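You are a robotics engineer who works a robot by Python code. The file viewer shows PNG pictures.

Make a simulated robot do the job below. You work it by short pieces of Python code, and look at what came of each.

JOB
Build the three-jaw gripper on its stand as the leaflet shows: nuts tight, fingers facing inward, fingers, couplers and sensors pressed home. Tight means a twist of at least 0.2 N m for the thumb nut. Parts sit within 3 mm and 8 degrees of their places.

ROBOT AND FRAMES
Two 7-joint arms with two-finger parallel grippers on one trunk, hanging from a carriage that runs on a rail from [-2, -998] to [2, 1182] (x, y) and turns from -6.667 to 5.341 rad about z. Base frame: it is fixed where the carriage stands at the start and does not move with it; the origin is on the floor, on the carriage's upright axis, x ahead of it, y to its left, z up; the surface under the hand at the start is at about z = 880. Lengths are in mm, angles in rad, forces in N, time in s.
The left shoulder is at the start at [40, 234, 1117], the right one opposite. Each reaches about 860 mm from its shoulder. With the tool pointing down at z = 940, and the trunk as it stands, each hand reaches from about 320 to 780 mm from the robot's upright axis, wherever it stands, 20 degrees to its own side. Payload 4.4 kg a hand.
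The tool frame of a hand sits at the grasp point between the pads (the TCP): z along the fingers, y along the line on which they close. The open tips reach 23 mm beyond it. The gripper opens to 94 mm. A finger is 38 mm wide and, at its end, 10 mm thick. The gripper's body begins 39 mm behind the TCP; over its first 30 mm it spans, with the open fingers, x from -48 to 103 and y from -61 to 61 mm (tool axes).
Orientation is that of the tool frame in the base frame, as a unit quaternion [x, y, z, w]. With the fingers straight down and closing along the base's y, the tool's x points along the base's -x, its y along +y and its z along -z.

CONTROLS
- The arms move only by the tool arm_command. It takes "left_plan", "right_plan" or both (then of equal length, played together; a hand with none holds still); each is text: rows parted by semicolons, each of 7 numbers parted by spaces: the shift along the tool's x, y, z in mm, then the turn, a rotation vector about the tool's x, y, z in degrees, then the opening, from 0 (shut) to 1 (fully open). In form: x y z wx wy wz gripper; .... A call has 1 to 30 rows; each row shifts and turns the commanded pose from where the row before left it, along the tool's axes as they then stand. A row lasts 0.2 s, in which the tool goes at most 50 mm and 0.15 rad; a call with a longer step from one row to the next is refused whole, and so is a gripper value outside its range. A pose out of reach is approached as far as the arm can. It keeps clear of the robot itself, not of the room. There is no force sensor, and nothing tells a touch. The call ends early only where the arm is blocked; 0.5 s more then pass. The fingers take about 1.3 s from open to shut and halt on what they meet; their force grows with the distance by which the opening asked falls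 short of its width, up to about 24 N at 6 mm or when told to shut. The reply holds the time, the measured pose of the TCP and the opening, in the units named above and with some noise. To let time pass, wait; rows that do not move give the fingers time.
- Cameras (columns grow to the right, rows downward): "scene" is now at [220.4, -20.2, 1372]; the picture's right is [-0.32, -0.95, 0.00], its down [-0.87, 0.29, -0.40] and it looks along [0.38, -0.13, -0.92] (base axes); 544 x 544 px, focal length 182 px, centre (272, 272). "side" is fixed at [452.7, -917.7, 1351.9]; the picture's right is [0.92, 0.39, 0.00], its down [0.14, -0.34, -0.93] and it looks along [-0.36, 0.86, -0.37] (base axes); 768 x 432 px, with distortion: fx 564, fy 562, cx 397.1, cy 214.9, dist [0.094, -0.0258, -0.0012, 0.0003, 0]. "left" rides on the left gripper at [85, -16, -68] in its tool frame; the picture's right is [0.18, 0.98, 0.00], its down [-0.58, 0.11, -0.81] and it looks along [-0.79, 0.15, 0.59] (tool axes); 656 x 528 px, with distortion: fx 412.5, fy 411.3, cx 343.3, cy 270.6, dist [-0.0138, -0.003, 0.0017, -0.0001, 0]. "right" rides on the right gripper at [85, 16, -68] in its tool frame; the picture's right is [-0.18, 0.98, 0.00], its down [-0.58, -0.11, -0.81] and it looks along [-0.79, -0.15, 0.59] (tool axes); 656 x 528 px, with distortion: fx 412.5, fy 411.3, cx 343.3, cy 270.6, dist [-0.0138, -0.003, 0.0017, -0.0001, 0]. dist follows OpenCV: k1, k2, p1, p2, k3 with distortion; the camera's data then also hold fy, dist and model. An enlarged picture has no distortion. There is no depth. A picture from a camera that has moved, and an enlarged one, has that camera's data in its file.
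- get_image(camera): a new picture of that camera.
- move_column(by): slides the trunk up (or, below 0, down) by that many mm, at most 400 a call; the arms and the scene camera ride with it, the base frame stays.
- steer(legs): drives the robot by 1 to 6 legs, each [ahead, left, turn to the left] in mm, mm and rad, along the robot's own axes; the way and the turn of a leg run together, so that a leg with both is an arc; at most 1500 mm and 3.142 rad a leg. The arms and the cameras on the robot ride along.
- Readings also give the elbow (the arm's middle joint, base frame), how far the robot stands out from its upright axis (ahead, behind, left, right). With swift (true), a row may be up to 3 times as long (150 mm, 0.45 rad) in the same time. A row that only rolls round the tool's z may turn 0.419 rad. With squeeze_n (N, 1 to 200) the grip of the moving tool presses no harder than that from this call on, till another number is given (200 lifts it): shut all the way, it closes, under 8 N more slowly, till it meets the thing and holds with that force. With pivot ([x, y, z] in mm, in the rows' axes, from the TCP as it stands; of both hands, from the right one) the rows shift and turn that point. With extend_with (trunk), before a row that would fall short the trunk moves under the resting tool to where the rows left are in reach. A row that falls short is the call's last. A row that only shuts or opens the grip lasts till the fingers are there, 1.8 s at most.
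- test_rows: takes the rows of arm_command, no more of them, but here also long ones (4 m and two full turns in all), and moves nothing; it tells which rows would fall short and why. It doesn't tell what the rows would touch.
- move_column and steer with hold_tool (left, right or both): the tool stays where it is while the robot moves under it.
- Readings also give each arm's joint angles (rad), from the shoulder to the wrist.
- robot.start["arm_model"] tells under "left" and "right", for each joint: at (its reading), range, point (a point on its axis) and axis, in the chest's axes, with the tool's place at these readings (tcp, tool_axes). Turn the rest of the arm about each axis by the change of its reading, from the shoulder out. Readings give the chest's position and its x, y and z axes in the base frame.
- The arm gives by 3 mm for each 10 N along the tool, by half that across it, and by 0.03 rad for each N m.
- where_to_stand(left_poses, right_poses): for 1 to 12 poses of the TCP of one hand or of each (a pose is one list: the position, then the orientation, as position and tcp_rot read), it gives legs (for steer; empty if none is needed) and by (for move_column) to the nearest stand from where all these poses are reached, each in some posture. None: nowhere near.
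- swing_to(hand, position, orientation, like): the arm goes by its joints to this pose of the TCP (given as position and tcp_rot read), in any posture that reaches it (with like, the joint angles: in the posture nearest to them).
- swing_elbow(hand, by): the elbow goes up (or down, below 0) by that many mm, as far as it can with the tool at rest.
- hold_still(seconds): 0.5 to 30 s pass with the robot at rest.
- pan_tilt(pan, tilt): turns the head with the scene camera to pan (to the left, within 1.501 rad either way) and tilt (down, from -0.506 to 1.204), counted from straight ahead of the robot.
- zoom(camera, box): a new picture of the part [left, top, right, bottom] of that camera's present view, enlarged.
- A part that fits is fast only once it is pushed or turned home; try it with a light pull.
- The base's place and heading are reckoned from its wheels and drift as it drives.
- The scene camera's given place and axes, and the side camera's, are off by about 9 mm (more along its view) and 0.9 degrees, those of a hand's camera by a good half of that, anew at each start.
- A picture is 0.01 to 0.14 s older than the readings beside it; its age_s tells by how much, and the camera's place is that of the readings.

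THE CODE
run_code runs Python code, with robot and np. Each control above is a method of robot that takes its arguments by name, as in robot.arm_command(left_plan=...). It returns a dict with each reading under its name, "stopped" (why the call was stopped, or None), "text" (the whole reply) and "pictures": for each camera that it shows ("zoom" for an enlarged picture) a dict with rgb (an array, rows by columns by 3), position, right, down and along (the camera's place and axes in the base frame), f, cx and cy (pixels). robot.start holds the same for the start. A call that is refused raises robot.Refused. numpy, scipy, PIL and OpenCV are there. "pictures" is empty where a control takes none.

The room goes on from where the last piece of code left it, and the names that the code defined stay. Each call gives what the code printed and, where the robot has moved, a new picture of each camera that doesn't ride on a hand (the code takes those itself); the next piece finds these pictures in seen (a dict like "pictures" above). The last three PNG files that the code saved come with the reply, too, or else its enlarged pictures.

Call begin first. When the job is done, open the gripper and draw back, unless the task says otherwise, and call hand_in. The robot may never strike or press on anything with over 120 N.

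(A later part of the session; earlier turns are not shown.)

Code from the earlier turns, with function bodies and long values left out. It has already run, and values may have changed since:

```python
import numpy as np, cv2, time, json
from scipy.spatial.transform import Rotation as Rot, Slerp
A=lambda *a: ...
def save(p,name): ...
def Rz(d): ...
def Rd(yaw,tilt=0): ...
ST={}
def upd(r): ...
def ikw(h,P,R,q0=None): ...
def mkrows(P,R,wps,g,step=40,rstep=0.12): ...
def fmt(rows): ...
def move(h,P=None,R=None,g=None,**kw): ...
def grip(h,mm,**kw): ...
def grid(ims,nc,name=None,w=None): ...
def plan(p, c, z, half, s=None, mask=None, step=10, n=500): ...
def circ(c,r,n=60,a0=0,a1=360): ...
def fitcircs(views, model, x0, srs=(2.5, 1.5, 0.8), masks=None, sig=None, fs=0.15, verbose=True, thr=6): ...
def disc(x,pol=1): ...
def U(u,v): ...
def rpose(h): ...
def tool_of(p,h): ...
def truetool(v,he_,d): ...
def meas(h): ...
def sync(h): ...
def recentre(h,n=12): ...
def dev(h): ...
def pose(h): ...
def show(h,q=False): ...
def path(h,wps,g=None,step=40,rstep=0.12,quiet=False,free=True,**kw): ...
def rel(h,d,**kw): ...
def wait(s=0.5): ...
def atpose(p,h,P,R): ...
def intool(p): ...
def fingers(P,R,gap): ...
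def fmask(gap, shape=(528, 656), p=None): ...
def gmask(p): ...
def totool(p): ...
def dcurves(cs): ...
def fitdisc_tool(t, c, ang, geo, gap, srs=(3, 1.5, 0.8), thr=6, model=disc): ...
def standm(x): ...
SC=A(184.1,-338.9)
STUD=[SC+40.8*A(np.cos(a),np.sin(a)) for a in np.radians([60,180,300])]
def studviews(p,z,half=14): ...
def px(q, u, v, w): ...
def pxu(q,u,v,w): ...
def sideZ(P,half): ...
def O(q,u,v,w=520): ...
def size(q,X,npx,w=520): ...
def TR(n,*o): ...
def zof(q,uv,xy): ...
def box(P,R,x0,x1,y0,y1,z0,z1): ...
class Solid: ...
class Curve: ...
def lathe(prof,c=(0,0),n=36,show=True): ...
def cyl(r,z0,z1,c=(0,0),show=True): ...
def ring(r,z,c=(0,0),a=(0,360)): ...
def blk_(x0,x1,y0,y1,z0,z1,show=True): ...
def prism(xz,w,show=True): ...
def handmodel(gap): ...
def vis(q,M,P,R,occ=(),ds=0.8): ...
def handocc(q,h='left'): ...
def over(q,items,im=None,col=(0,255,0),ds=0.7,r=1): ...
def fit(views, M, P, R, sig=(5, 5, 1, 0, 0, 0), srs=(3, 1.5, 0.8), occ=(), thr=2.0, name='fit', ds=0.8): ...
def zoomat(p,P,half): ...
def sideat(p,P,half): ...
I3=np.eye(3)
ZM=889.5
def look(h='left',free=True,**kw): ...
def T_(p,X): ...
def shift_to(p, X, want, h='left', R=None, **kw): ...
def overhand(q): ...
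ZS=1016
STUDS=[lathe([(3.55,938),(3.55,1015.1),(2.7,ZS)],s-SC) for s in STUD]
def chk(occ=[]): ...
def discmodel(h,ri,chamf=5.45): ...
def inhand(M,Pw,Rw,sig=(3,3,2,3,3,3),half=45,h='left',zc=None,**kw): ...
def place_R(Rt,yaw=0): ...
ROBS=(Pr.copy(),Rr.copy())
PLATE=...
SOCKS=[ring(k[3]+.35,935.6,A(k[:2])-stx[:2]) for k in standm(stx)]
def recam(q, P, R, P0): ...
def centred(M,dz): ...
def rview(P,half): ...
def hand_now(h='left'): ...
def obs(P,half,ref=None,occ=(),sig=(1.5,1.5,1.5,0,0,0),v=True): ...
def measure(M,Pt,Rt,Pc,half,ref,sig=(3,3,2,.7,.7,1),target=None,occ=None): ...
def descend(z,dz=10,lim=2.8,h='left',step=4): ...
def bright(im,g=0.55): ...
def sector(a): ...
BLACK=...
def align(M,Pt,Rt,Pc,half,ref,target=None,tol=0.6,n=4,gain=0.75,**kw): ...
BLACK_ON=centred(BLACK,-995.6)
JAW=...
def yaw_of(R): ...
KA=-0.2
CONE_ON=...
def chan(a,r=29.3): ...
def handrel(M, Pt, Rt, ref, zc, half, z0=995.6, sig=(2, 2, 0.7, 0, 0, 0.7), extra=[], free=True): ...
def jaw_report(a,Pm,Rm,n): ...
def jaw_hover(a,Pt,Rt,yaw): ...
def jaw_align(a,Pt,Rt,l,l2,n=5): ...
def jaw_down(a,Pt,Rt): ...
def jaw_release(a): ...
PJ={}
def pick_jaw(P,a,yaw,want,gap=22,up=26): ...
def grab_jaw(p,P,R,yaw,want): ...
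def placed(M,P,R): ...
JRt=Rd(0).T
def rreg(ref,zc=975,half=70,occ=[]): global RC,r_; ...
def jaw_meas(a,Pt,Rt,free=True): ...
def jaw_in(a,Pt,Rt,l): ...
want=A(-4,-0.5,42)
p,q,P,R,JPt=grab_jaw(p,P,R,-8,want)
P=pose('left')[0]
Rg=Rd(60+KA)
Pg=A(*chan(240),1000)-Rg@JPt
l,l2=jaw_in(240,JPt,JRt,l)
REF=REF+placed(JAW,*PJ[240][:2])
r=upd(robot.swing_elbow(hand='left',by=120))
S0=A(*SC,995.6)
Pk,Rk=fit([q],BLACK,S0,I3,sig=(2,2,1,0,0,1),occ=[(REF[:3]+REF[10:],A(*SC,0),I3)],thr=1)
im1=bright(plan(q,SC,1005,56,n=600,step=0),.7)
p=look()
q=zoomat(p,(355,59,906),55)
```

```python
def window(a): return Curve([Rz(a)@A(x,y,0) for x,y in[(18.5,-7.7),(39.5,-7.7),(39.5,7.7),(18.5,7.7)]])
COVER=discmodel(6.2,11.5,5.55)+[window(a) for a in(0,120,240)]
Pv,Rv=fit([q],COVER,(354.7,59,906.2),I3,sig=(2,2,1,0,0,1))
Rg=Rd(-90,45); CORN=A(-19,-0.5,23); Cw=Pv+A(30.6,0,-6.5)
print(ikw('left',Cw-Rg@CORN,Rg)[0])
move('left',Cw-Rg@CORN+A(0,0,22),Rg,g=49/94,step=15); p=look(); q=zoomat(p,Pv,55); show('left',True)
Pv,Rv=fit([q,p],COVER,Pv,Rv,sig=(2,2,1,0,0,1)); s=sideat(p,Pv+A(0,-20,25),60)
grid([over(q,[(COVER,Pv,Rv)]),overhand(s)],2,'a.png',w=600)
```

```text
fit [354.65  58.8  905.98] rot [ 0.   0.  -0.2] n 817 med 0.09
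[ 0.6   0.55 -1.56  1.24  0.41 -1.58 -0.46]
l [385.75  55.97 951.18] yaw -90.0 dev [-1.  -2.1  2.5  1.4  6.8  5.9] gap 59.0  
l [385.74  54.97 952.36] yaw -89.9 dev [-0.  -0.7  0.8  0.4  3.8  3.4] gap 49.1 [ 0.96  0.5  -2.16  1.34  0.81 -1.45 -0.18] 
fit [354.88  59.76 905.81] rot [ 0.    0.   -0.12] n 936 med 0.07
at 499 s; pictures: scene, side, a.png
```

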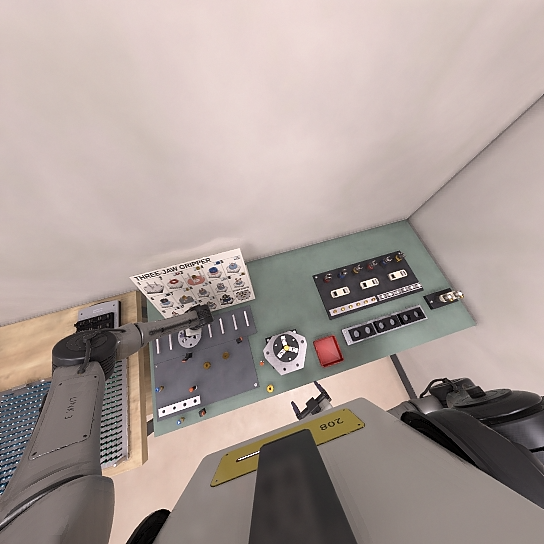

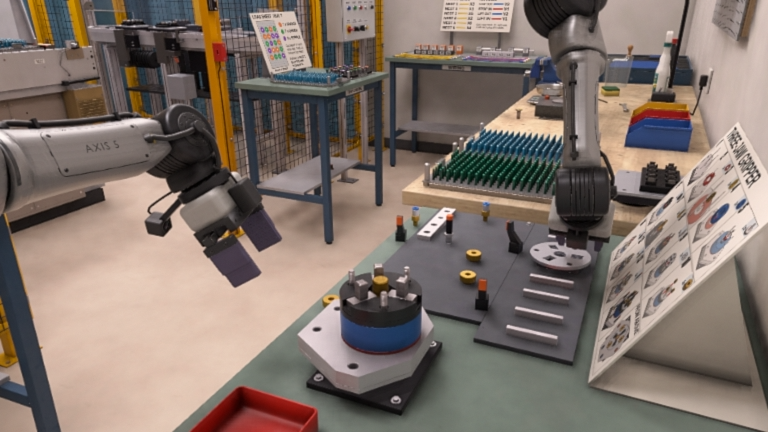

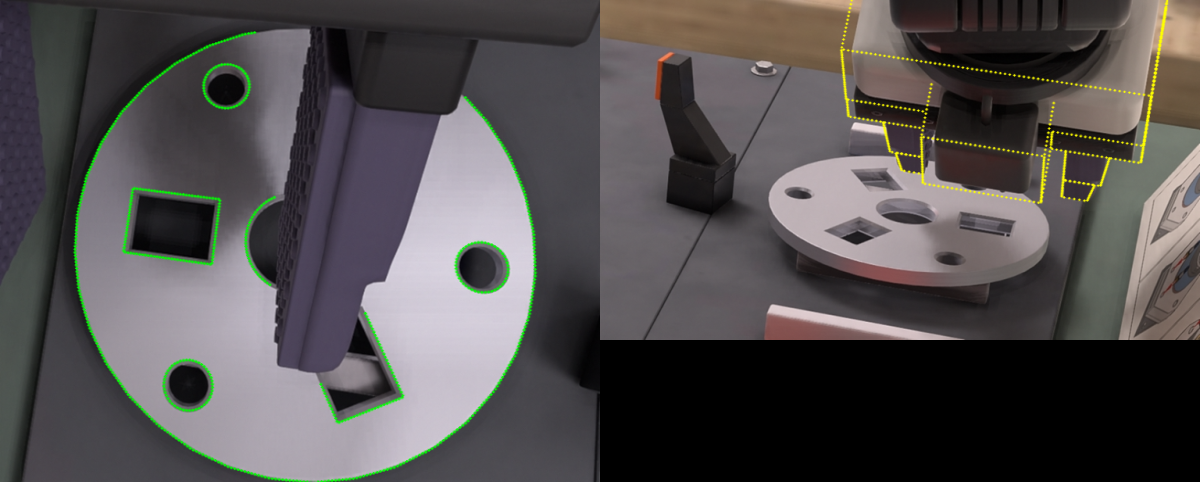

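```python
def cover_rel():
    global Pv,Rv
    p=look(free=False); q=zoomat(p,Pv,55); Pv,Rv=fit([q,p],COVER,Pv,Rv,sig=(2,2,2,1.5,1.5,1.5)); P,R=p['tool']; print('corner rel. to cover',P+R@CORN-Pv,'dev',dev('left').round(1)); return p,q
shift_to(p,Pv+A(30.6,0,3),CORN,step=6); p,q=cover_rel()
shift_to(p,Pv+A(30.6,0,-6.5),CORN,step=3,free=False); p,q=cover_rel()
P,R=p['tool']; e=P+R@CORN-Pv-A(30.6,0,-6.5)
if np.abs(e).max()>1.0: rel('left',-0.8*e,free=False); p,q=cover_rel()
im1=over(q,[(COVER,Pv,Rv)])
grip('left',0,squeeze_n=200); p,q=cover_rel()
rel('left',(0,0,7),step=2,free=False); Pv=Pv+A(0,0,6); p,q=cover_rel(); wait(3); p,q=cover_rel()
s=sideat(p,Pv+A(0,0,5),40)
grid([over(q,[(COVER,Pv,Rv)]),over(s,[(COVER,Pv,Rv)])],2,'a.png',w=600)
```

```text
l [386.18  57.59 937.72] yaw -89.9 dev [-1.7  0.5 -0.   1.4  4.5  3.7] gap 49.1  
fit [354.29  59.6  906.02] rot [ 0.12 -0.18 -0.2 ] n 930 med 0.06
corner rel. to cover [30.24  0.72  2.17] dev [-1.3 -0.1  0.2  0.2  3.9  2. ]
l [386.54  56.87 929.05] yaw -89.9 dev [-1.5 -0.7 -0.7  1.4  4.5  3.7] gap 49.1  
fit [354.61  59.68 905.52] rot [ 0.15 -0.24 -0.25] n 916 med 0.05
corner rel. to cover [30.29 -0.08 -6.78] dev [-1.3 -0.2 -0.8  0.9  3.6  1.2]
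gap 42.0
fit [354.5   58.74 905.6 ] rot [ 0.02 -0.42  0.03] n 973 med 0.06
corner rel. to cover [30.55  0.26 -6.41] dev [-1.  -0.9 -0.2 -1.1  5.5  1.7]
l [386.54  56.87 936.05] yaw -89.9 dev [-1.6  1.2 -2.4 -0.4 -2.6  2.4] gap 40.8  
fit [353.96  59.48 907.69] rot [-0.3  -1.67 -0.03] n 1000 med 0.16
corner rel. to cover [30.98  0.31 -3.85] dev [-1.1  0.1 -2.5 -1.6 -2.2  1.1]
fit [353.87  59.65 906.86] rot [-0.05 -3.31  0.09] n 987 med 0.09
corner rel. to cover [31.16  0.18 -3.02] dev [-1.   0.2 -2.5 -1.6 -2.   0.9]
at 509 s; pictures: scene, side, a.png
```

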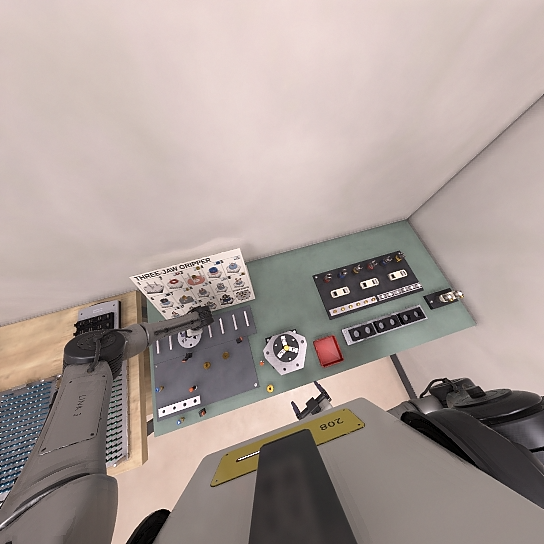

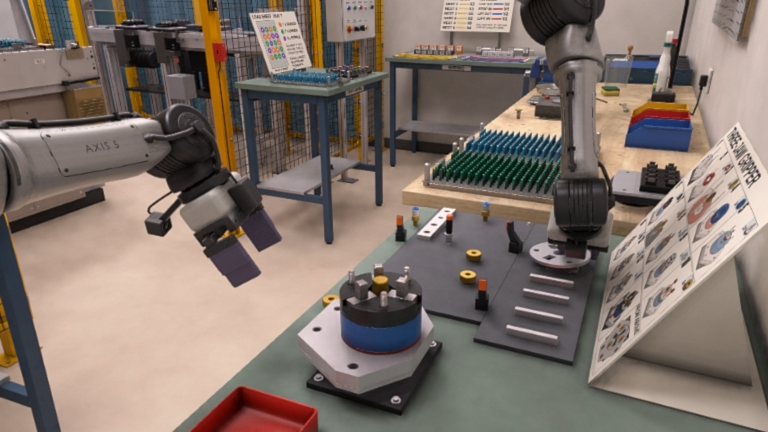

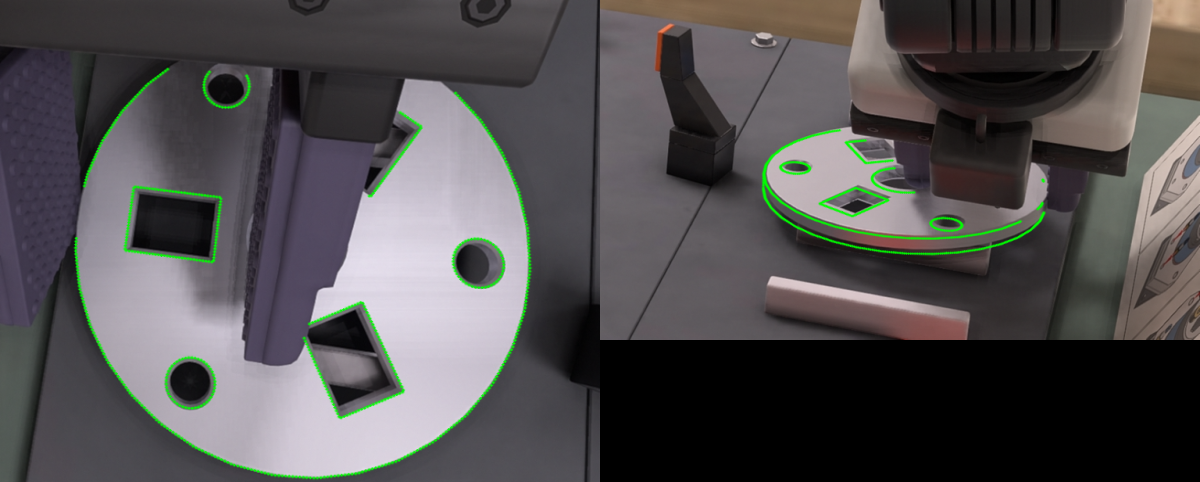

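```python
rel('left',(0,0,-3),step=1.5,free=False); grip('left',49); rel('left',(0,0,25),step=8); grip('left',77)
Pv=A(354.5,59.3,905.8); Rv=I3
move('left',Pv+A(-16.3,0,14)-Rg@CORN,Rg,step=10); look(); p,q=cover_rel()
s=sideat(p,Pv+A(-40,0,25),60)
grid([over(p,[(COVER,Pv,Rv)]),overhand(s)],2,'a.png',w=600)
```

```text
l [386.54  56.87 933.05] yaw -89.9 dev [ 1.   1.4  0.5 -0.5  8.9  4.1] gap 40.5  
gap 48.7
l [386.54  56.87 958.05] yaw -89.9 dev [-1.3  0.9 -1.   1.4 -2.3 -2.1] gap 48.7  
gap 76.7
l [338.7   56.47 949.5 ] yaw -90.0 dev [-0.6  0.2 -0.2  0.8 -2.1 -2.4] gap 76.7  
fit [354.54  59.29 906.  ] rot [0.12 0.34 0.01] n 970 med 0.10
corner rel. to cover [-16.69  -0.25  13.27] dev [-0.1 -0.2 -0.2  1.2  0.4 -0.1]
at 515 s; pictures: scene, side, a.png
```

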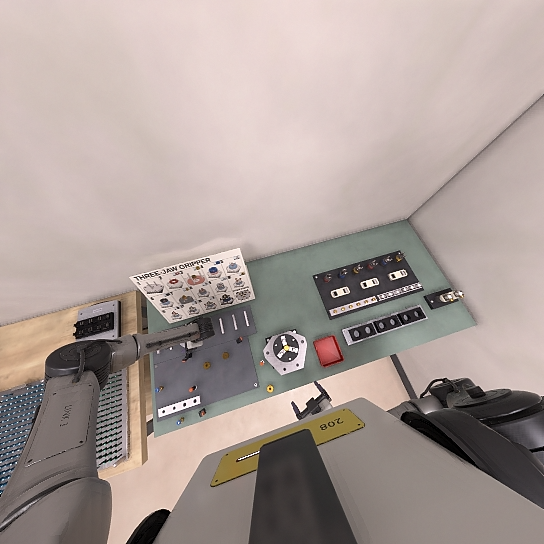

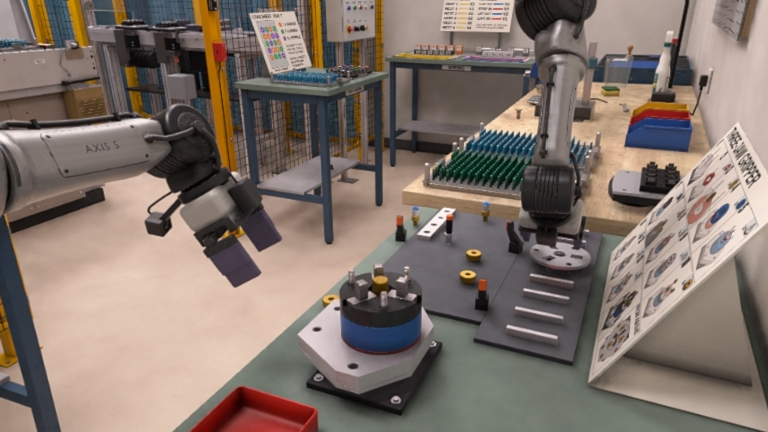

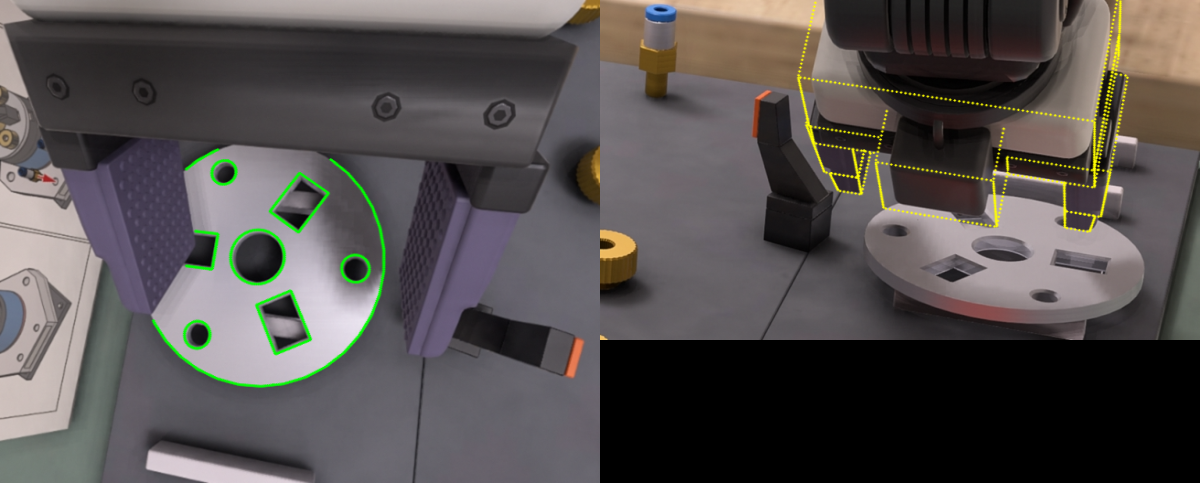

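```python
tg=A(-16.3,0,-5.8)
shift_to(p,Pv+A(-16.3,0,2),CORN,step=5); p,q=cover_rel()
shift_to(p,Pv+tg,CORN,step=3,free=False); p,q=cover_rel()
for k in range(2):
    P,R=p['tool']; e=P+R@CORN-Pv-tg
    if np.abs(e).max()<0.8: break
    rel('left',-0.8*e,free=False); p,q=cover_rel()
grip('left',0,squeeze_n=200); p,q=cover_rel()
rel('left',(0,0,8),step=2,free=False); Pv=Pv+A(0,0,6); p,q=cover_rel(); wait(4); p,q=cover_rel()
s=sideat(p,Pv+A(0,0,5),40)
grid([over(q,[(COVER,Pv,Rv)]),over(s,[(COVER,Pv,Rv)])],2,'a.png',w=600)
```

```text
l [338.82  56.53 937.85] yaw -90.0 dev [-0.8  1.3 -0.1  0.3 -0.7  0.1] gap 76.7  
fit [354.4   59.38 906.24] rot [ 0.07  0.47 -0.01] n 957 med 0.11
corner rel. to cover [-15.89  -0.01   1.86] dev [ 0.3 -0.  -0.1  0.5 -0.1 -0.9]
l [338.41  56.54 930.19] yaw -90.0 dev [-0.3  1.3 -1.4  0.3 -0.7  0.1] gap 76.7  
fit [354.27  59.62 905.78] rot [-0.11  0.57  0.04] n 933 med 0.10
corner rel. to cover [-16.67   0.29  -6.36] dev [-0.4  0.6 -1.4  1.  -0.2 -0.7]
gap 70.5
fit [353.84  59.58 905.64] rot [-0.16  0.71  0.15] n 884 med 0.10
corner rel. to cover [-16.28   0.37  -6.15] dev [-0.4  0.7 -1.3  1.   1.5 -0.5]
l [338.41  56.54 938.19] yaw -90.0 dev [-0.1  1.1 -1.9  0.3  1.9  1.2] gap 70.5  
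fit [354.11  59.64 912.82] rot [-0.    0.55  0.13] n 895 med 0.10
corner rel. to cover [-16.28   0.32  -5.77] dev [-0.   0.7 -1.9  0.6  1.6  0.2]
fit [354.08  59.57 912.87] rot [-0.    0.49  0.09] n 903 med 0.10
corner rel. to cover [-16.26   0.34  -5.89] dev [-0.   0.7 -2.   0.5  1.6  0.1]
at 526 s; pictures: scene, side, a.png
```

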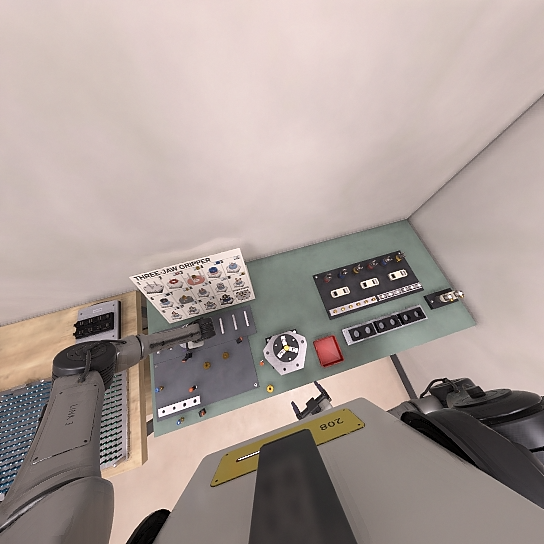

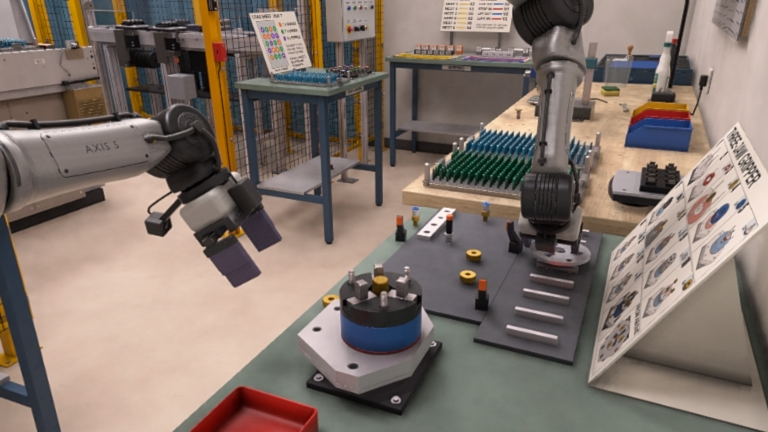

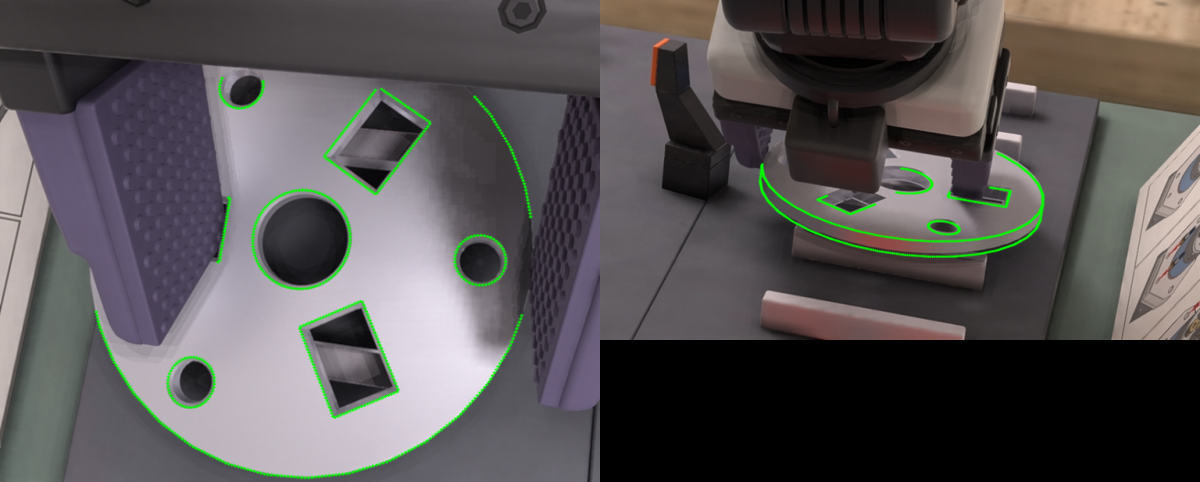

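```python
P,R=p['tool']; VPt=T_(p,Pv); VRt=R.T@Rz(yaw_of(Rv))
move('right',ROBS[0]+A(-40,-10,0),ROBS[1]); FULL=STUDS+PLATE+SOCKS+[cyl(52,935.6,973.6)]+BLACK_ON[:4]; qq=rreg(FULL,occ=[(REF[10:],A(*SC,0),I3)])
Rg=Rz(-120-0.1)@VRt.T; Pg=A(*SC,1032)-Rg@VPt; P=pose('left')[0]
path('left',[((P[0],P[1],1010),None),((300,-100,1075),Rz(-50)@VRt.T),((Pg[0],Pg[1],1085),Rg)],step=15,rstep=0.06); look(); show('left',True)
move('left',Pg,Rg,step=8); p=look(); P,R=p['tool']; q=zoomat(p,(*SC,1030),55)
Pv,Rv=fit([q,p],COVER,P+R@VPt,R@VRt,sig=(2,2,2,1.5,1.5,1.5)); print('slip',T_(p,Pv)-VPt,np.degrees(Rot.from_matrix(Rv@(R@VRt).T).as_rotvec()))
Pm,Rm,O2=measure(COVER,VPt,VRt,(*SC,1015),56,REF)
grid([over(q,[(COVER,Pv,Rv)],r=.6)]+[over(o,[(COVER,Pm,Rm)],r=.6) for o in O2],3,'a.png',w=540)
```

```text
r [ -33.41 -373.23 1031.61] yaw 20.0 dev [-0.6 -0.3  1.1 -1.5 -2.6  0. ] gap 94.0  
rreg [ 186.12 -337.86  968.66] rot [0.   0.01 0.01] n 1129 med 0.16
l [ 189.8  -324.07 1085.  ] yaw 149.8 dev [-1.5  1.2 -0.4  3.6  0.3  1.3] gap 70.5  
l [ 188.57 -323.19 1084.44] yaw 149.7 dev [-0.8  0.6 -0.4  2.5 -1.1  1.4] gap 70.5 [ 0.9   0.03 -2.38  2.08 -0.15 -1.67 -1.18] 
l [ 189.8  -324.07 1055.8 ] yaw 149.8 dev [ 0.5  1.4  0.2  4.1 -1.8  4. ] gap 70.5  
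fit [ 183.46 -338.07 1032.38] rot [  -0.      0.53 -120.08] n 978 med 0.09
slip [-0.11 -0.11  0.03] [ 0.15  0.31 -0.11]
offset [-0.61  0.39] z 1032.0 rot [   0.16    0.13 -120.02] by readings [0.5  1.64] 1032.3
at 539 s; pictures: scene, side, a.png
```

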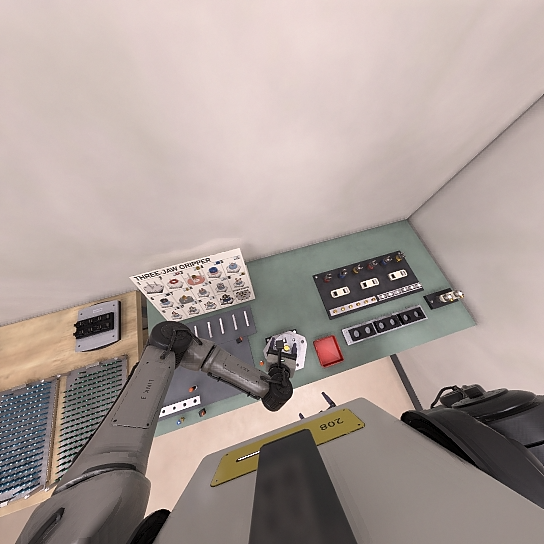

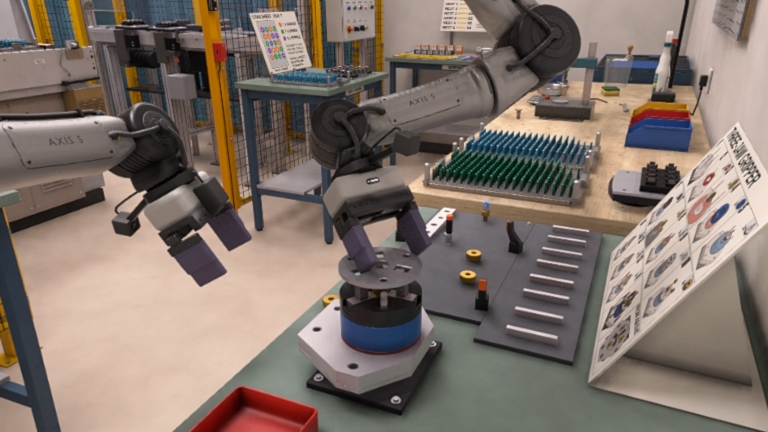

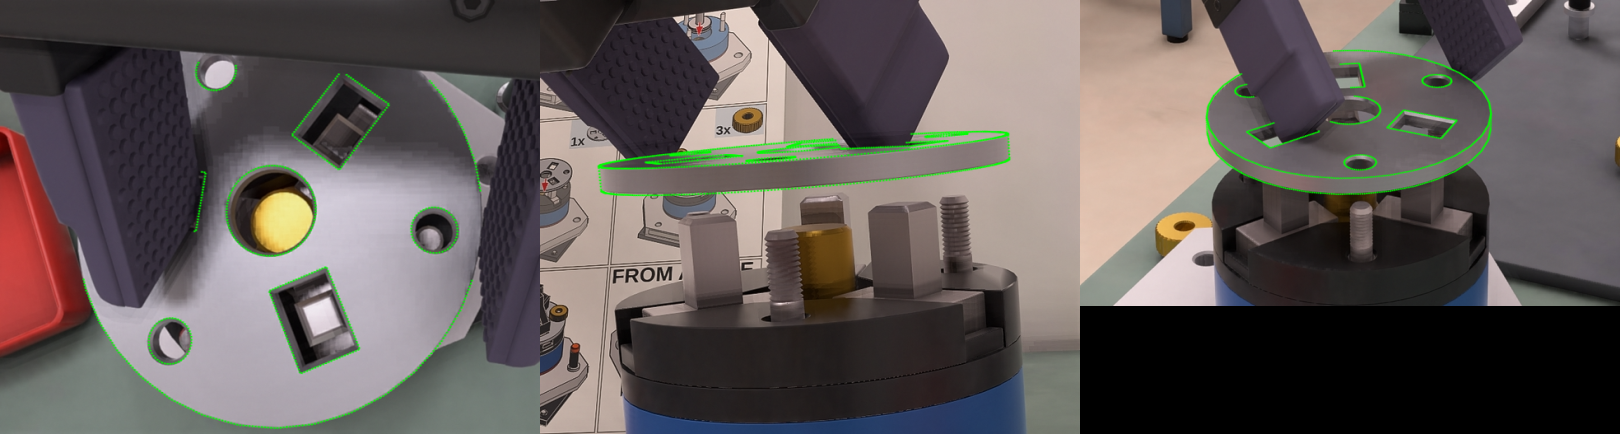

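```python
rel('left',(0.3,-0.2,-7),step=2); Pm,Rm,O2=align(COVER,VPt,VRt,(*SC,1015),56,REF,tol=0.55,n=3)
def holeviews():
    p=look(free=False); P,R=p['tool']; held=(COVER,P+R@VPt,R@VRt)
    qs=[zoomat(p,(*s,1019),11) for s in (STUD[0],STUD[2],STUD[1])]; return p,qs
p,qs=holeviews()
grid([over(q,[],r=.6) for q in qs]+[over(O2[0],[(COVER,Pm,Rm)],r=.5)],2,'a.png',w=480)
```

```text
l [ 189.53 -323.77 1049.23] yaw 149.7 dev [ 0.4  0.7 -0.5  2.6 -1.1  3.5] gap 70.5  
offset [ 0.01 -0.15] z 1025.0 rot [   0.17    0.12 -119.98] by readings [-0.1   1.04] 1024.9
at 541 s; pictures: scene, side, a.png
```

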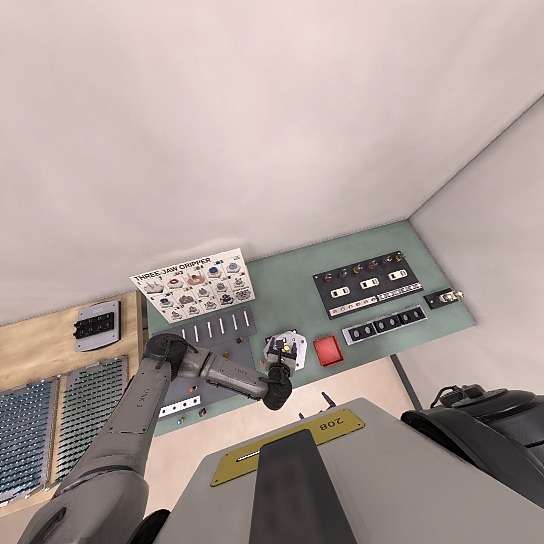

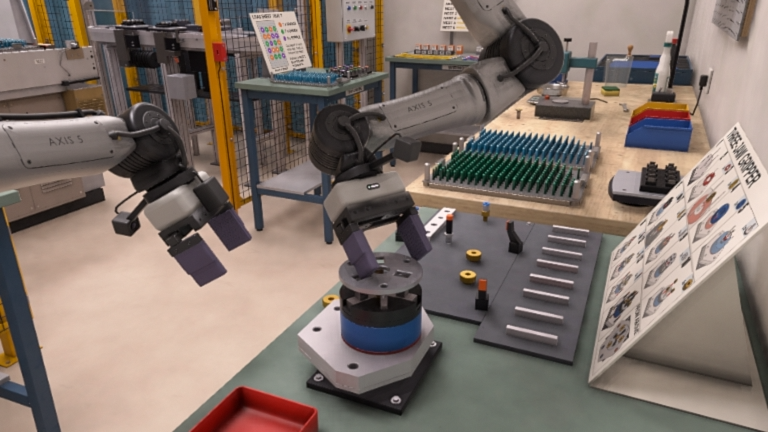

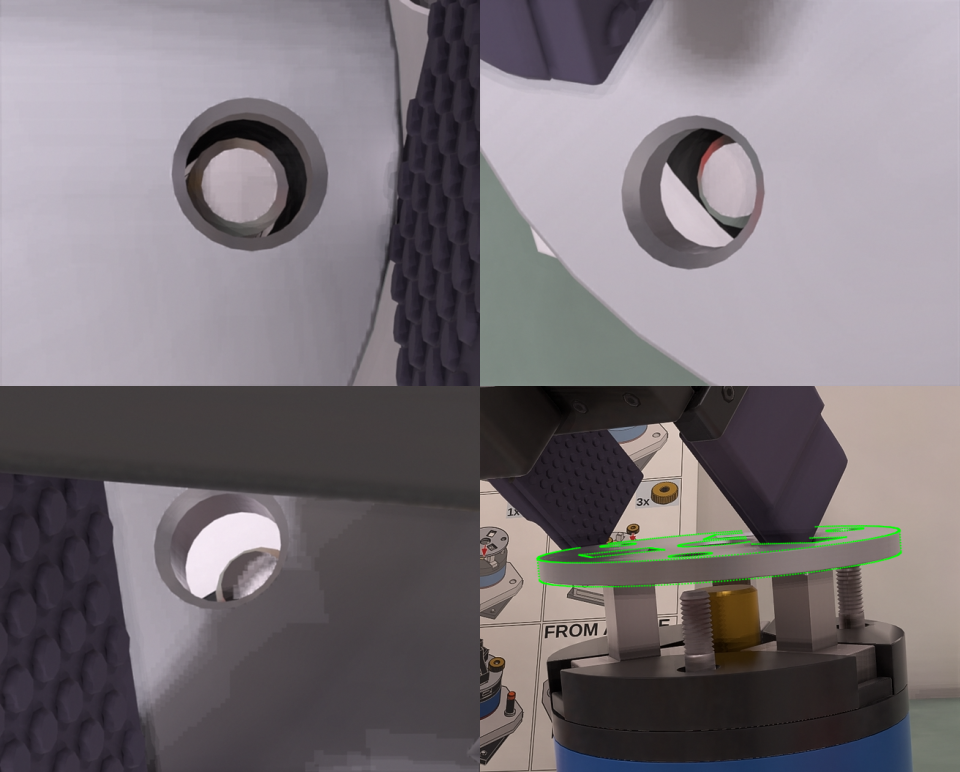

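```python
rel('left',(0,0,-3.5),step=1.2,free=False); Pm,Rm,O2=measure(COVER,VPt,VRt,(*SC,1015),56,REF)
ims=[over(O2[0],[(COVER,Pm,Rm)],r=.5)]
if np.linalg.norm(Pm[:2]-SC)<1.0:
    grip('left',75.5); wait(1); rel('left',(0,0,30),step=8)
    O2=obs((*SC,1000),56,STUDS+BLACK_ON[:4]); p=look(); q=zoomat(p,(*SC,1002),55); ims+=[over(o,[]) for o in O2+[q]]
grid(ims,2,'a.png',w=520)
```

```text
l [ 189.53 -323.77 1045.73] yaw 149.7 dev [ 0.2 -0.3  0.8 -3.5  0.5  3. ] gap 70.5  
offset [ 0.34 -0.24] z 1023.1 rot [  -0.1    -0.14 -120.11] by readings [-0.11 -0.06] 1022.7
gap 75.3
l [ 189.53 -323.77 1075.73] yaw 149.7 dev [-0.4 -0.1 -0.5 -3.   2.3  2.8] gap 75.6  
reg right [ 0.08 -0.18  0.38]
reg side [-0.24  0.26  0.85]
at 546 s; pictures: scene, side, a.png
```

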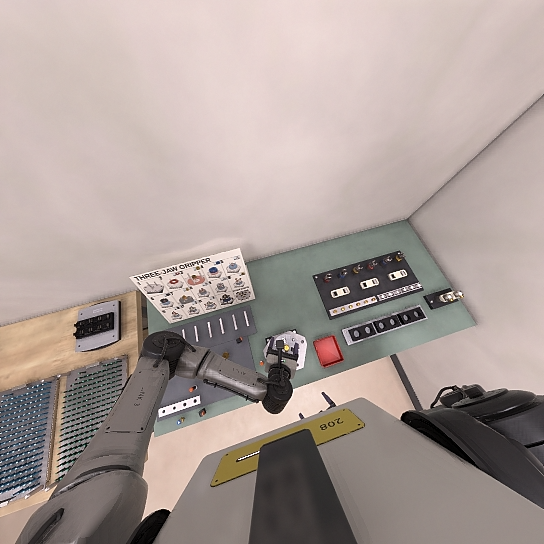

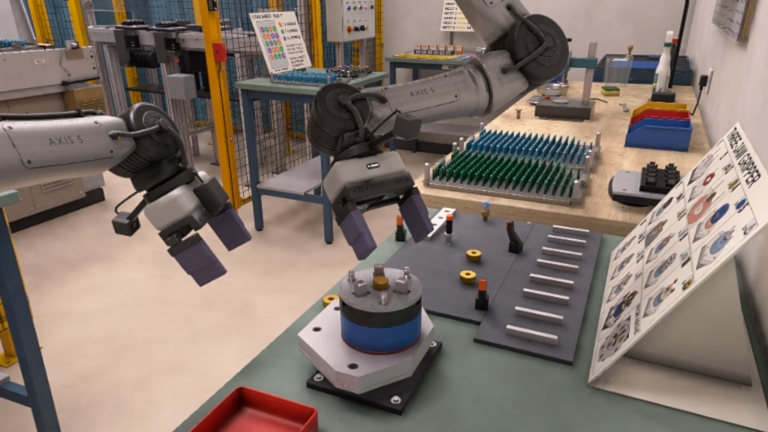

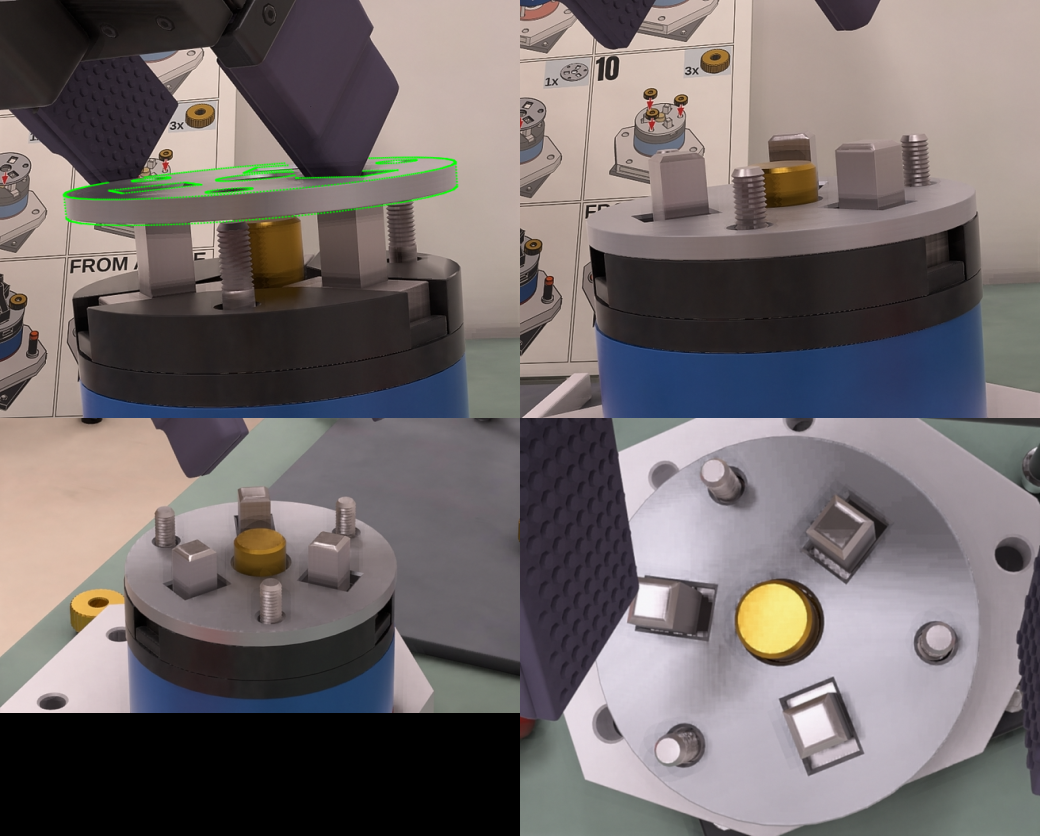

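```python
Pv,Rv=fit(O2+[q],COVER,(*SC,1001.8),I3,sig=(2,2,1,0,0,1),occ=[(REF[:3]+REF[10:],A(*SC,0),I3)],name='cover')
ZC=Pv[2]; COVER_ON=placed(COVER,Pv,Rv)
POST=[JAW[1]]
for a in(0,120,240):
    Pj,Rj=fit(O2+[q],POST,PJ[a][0],PJ[a][1],sig=(2,2,.5,0,0,1),occ=[(STUDS+COVER_ON+CONE_ON,A(*SC,0),I3)],name=None); PJ[a]=(Pj,Rj); print(a,Rz(-a)@(Pj-A(*SC,0)),yaw_of(Rj))
POSTS_ON=sum([placed(POST,*PJ[a]) for a in(0,120,240)],[])
BODY=[cyl(52,935.6,ZC)]
REF=STUDS+POSTS_ON+CONE_ON[1:]+COVER_ON[:1]+[cyl(52,935.6,ZC-6.2,show=False)]
move('right',*ROBS); FULL=STUDS+PLATE+SOCKS+BODY+POSTS_ON; qq=rreg(FULL)
N2=A(225,-80,ZM)
path('left',[((200,-250,1085),Rd(-150,15)),((215,-80,1000),Rd(-60)),((222,-75,955),None)],g=42/94); p=look(); q=zoomat(p,N2+A(0,0,8),20); s=sideat(p,N2+A(0,0,8),20); rq=rview(A(38,-245,890),20)
grid([over(o,[]) for o in(q,s,rq)],3,'a.png',w=520)
```

```text
cover [ 184.07 -338.78 1001.42] rot [ 0.    0.   -0.12] n 1907 med 0.30
0 [ 28.11   1.01 981.77] 179.9215306471875
120 [ 28.    -0.14 982.19] -60.10412205729921
240 [ 30.14   0.71 982.09] 59.81044549864138
r [   6.59 -363.23 1031.61] yaw 20.0 dev [ 0.7  0.2 -0.6 -1.9 -0.7  0.1] gap 94.0  
rreg [ 185.79 -338.87  968.47] rot [ 0.1  -0.03  0.02] n 947 med 0.23
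l [222. -75. 955.] yaw -60.0 dev [ 2.2  0.  -1.  -1.5  5.5 -4.5] gap 41.6
at 553 s; pictures: scene, side, a.png
```

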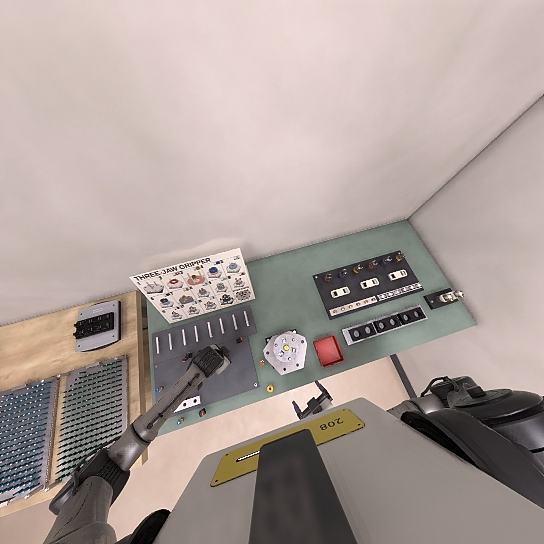

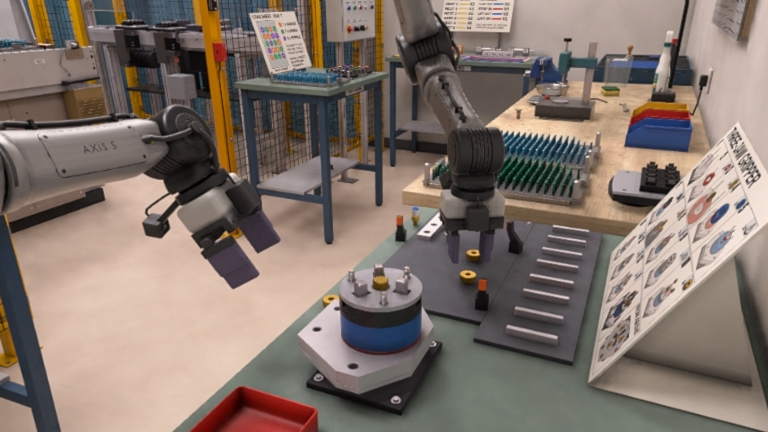

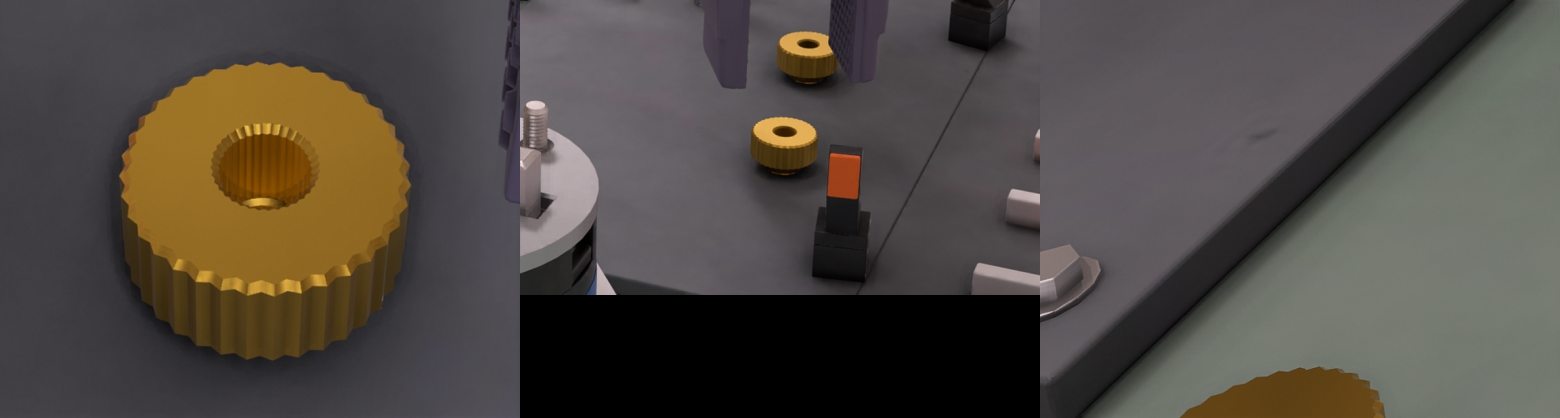

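```python
top=TR('nut top',O(q,265,167),O(s,264,131)); print(size(q,top,290),size(q,top,108))
NUT=[lathe([(13.4,4),(13.4,14.3),(12.7,15)]),cyl(6.8,0,4),ring(4.9,15)]
Pn,_=fit([q,s],NUT,(top[0],top[1],top[2]-15),I3,sig=(2,2,2,0,0,0),srs=(2,1,.7))
im=[over(o,[(NUT,Pn,I3)],r=.6) for o in(q,s)]
def grab_round(M,p,P,want,yaw,half,zc,sq=200,lift=25):
    shift_to(p,P,want,R=Rd(yaw),step=8)
    p,q,P,R,Pt0,Rt=inhand(M,P,I3,sig=(2,2,.7,0,0,0),half=half,zc=P+A(0,0,zc),srs=(2,1,.6))
    if abs(Pt0[2]-want[2])>1.2 or abs(Pt0[1]-want[1])>1.2 or abs(Pt0[0]-want[0])>2:
        shift_to(p,P,want,step=3); p,q,P,R,Pt0,Rt=inhand(M,P,I3,sig=(2,2,.7,0,0,0),half=half,zc=P+A(0,0,zc),srs=(2,1,.6))
    grip('left',0,squeeze_n=sq); rel('left',(0,0,lift),step=8)
    p=look(); Pw=p['tool'][0]+p['tool'][1]@A(Pt0[0],-0.4,Pt0[2])
    p,q,P,R,Pt,Rt=inhand(M,Pw,I3,sig=(1,1,.5,.7,.7,0),half=half,zc=Pw+A(0,0,zc),srs=(2,1,.6))
    return p,q,P,R,A(.6*Pt0[0]+.4*Pt[0],-0.4,.6*Pt0[2]+.4*Pt[2])
p,q,P,R,NPt=grab_round(NUT,p,Pn,A(9,-0.4,29),-60,20,8); print(NPt)
grid(im+[over(q,[(NUT,P,R)],r=.6)],3,'a.png',w=480)
```

```text
nut top [225.09 -79.6  904.  ] [0.81 0.81]
27.335549990244523 10.180135858435891
fit [224.37 -79.68 889.33] rot [0. 0. 0.] n 315 med 0.20
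l [228.98 -87.17 918.37] yaw -60.0 dev [ 0.5  0.4 -1.2 -1.5  5.5 -4.5] gap 41.6  
fit [224.42 -79.02 889.42] rot [0. 0. 0.] n 400 med 0.17
in tool [ 9.39 -0.36 29.07]
gap 25.5
l [229.37 -87.   943.46] yaw -60.1 dev [ 0.5  0.2 -1.3 -1.3  0.2  5.1] gap 25.5  
fit [224.55 -79.02 913.26] rot [-0.07 -0.08  0.  ] n 304 med 0.12
in tool [ 9.43 -0.51 28.83]
[ 9.4  -0.4  28.98]
at 558 s; pictures: scene, side, a.png
```

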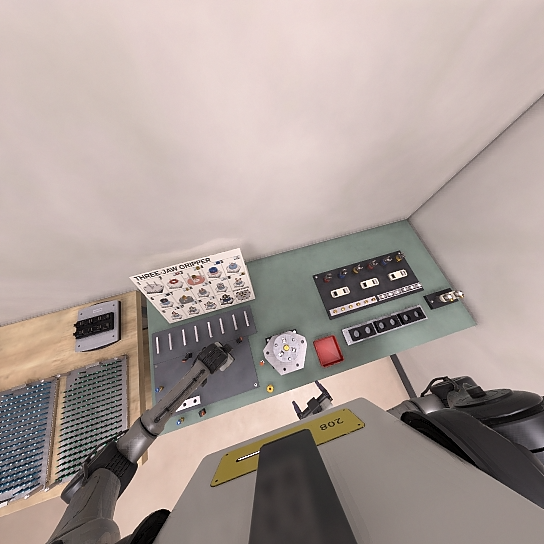

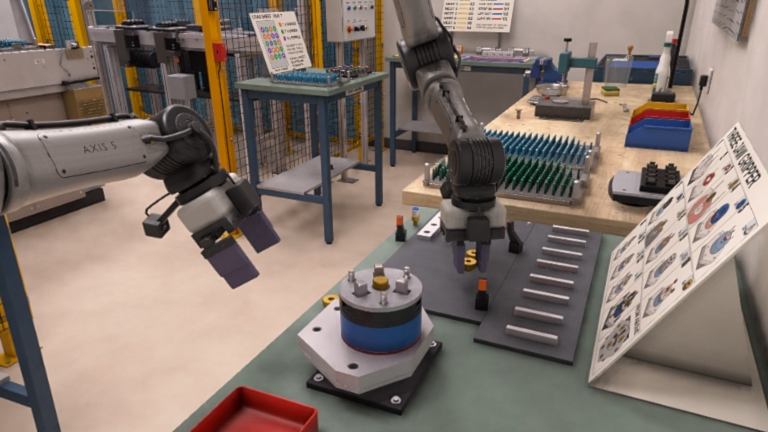

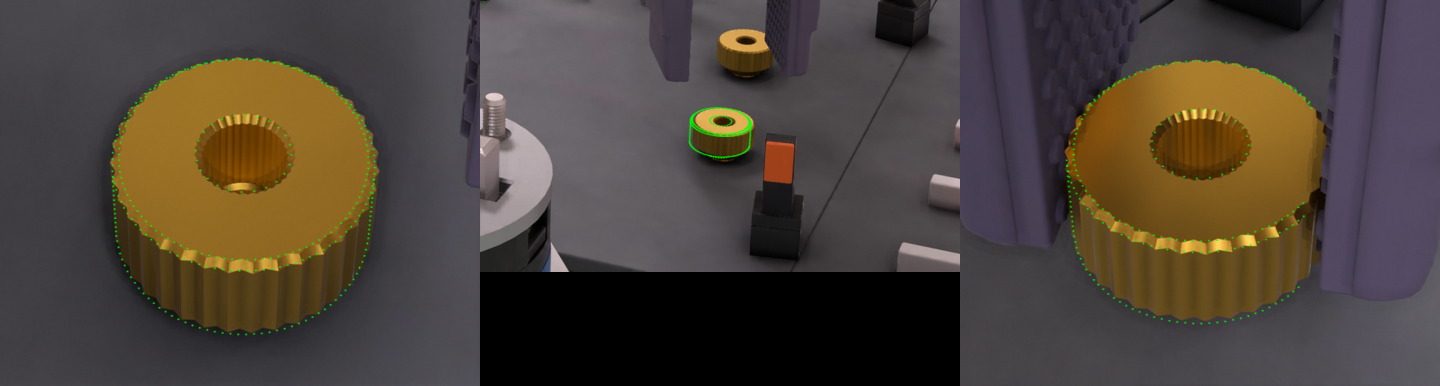

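```python
NUT=[lathe([(13.4,4.6),(13.4,14.3),(12.7,15)]),cyl(6.8,0,4.6),ring(4.9,15)]
def over_target(Pt,yaw,t,z,zt=1085):
    Rg=Rd(yaw); Pg=A(t[0],t[1],z)-Rg@Pt; P,R=pose('left')
    mid=Rot.from_matrix([R,Rg]).mean().as_matrix()
    path('left',[((P[0],P[1],max(P[2],1010)),None),((P[0]*.6+Pg[0]*.4,P[1]*.6+Pg[1]*.4,zt),mid),((Pg[0],Pg[1],zt),Rg)],step=35,quiet=True); look()
    move('left',Pg,Rg,step=12); look(); show('left',True)
UP=Rd(0).T
over_target(NPt,-3,STUD[2],1021)
Pm,Rm,O2=align(NUT,NPt,UP,(*STUD[2],1018),22,REF,target=STUD[2],sig=(2,2,1.5,.5,.5,0))
grid([over(o,[(NUT,Pm,Rm),(STUDS,(*SC,0),I3)],r=.6) for o in O2],2,'a.png',w=520)
```

```text
l [ 213.91 -374.33 1049.98] yaw -3.0 dev [-0.4 -0.1 -0.1  1.9 -2.1 -3.6] gap 25.5  
l [ 213.44 -374.19 1049.67] yaw -3.1 dev [-0.3  0.1 -0.2  0.1 -1.4 -2.2] gap 25.5 [-0.06 -0.09 -1.    1.76 -0.1  -1.8   0.92] 
offset [-0.7   0.74] z 1019.8 rot [ 0.    0.02 -3.21] by readings [-0.15 -0.24] 1021.2
offset [-1.64 -0.03] z 1019.6 rot [ 0.03  0.03 -3.21] by readings [-1.25 -0.44] 1019.9
offset [-0.38 -0.35] z 1019.5 rot [ 0.03  0.02 -3.21] by readings [ 0.15 -0.64] 1020.8
at 566 s; pictures: scene, side, a.png
```

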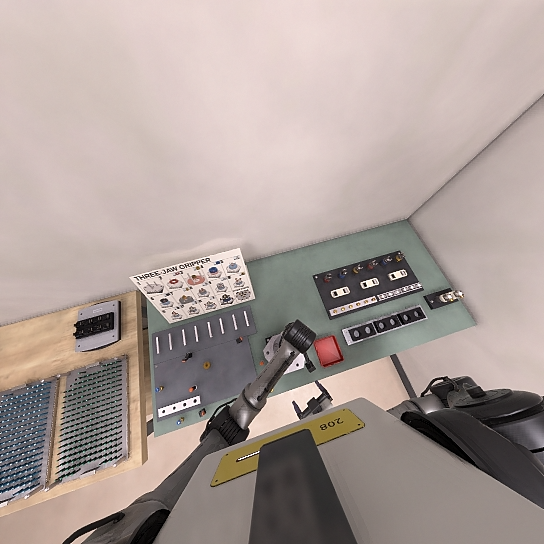

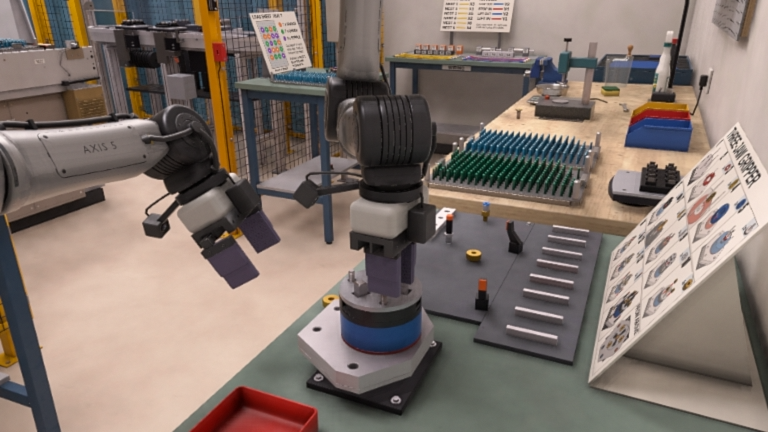

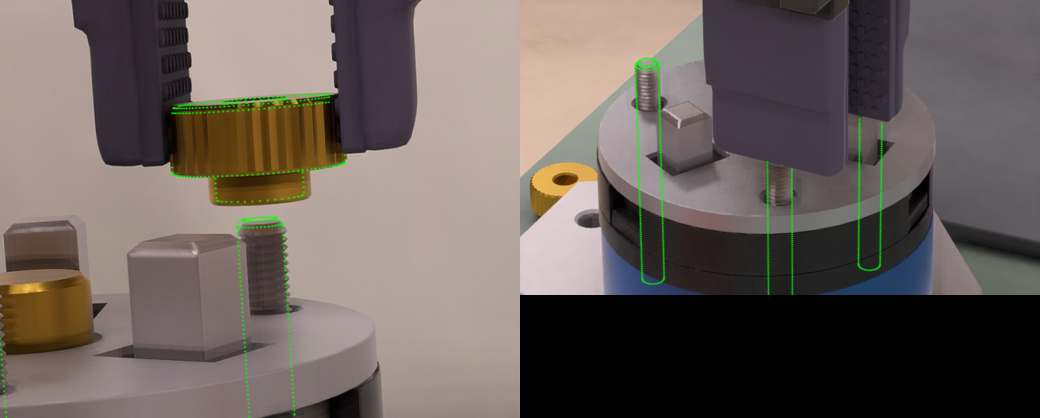

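```python
NUT=[lathe([(13.4,4.6),(13.4,14.3),(12.7,15)]),lathe([(7.3,-0.6),(8,0.1),(8,4.6)]),ring(4.9,15)]
TOP=[lathe([(3.55,ZC),(3.55,1015.1),(2.7,ZS)],s-SC) for s in STUD]+POSTS_ON+CONE_ON[1:]+COVER_ON[:1]+[cyl(52,935.6,ZC-6.2,show=False)]
def nut_meas(k,Pt,free=True,name='a.png'):
    t=STUD[k]; Pm,Rm,qc,q=handrel(NUT,Pt,UP,TOP,(*t,1012),30,z0=1005,free=free)
    Po,Ro,O2=measure(NUT,Pt,UP,(*t,1014),20,TOP,sig=(2,2,1.5,.5,.5,0),target=t); print('hand offset',Pm[:2]-t,'z %.1f'%Pm[2])
    grid([over(qc,[(TOP,(*SC,0),I3)],r=.6)]+[over(o,[(NUT,Po,Ro)],r=.6) for o in O2],3,name,w=520)
    return Pm,Po
Pm,Po=nut_meas(2,NPt)
```

```text
offset [-0.28 -0.33] z 1019.5 rot [ 0.03 -0.02 -3.21] by readings [ 0.15 -0.64] 1020.7
hand offset [0.03 0.08] z 1020.3
at 567 s; pictures: scene, side, a.png
```

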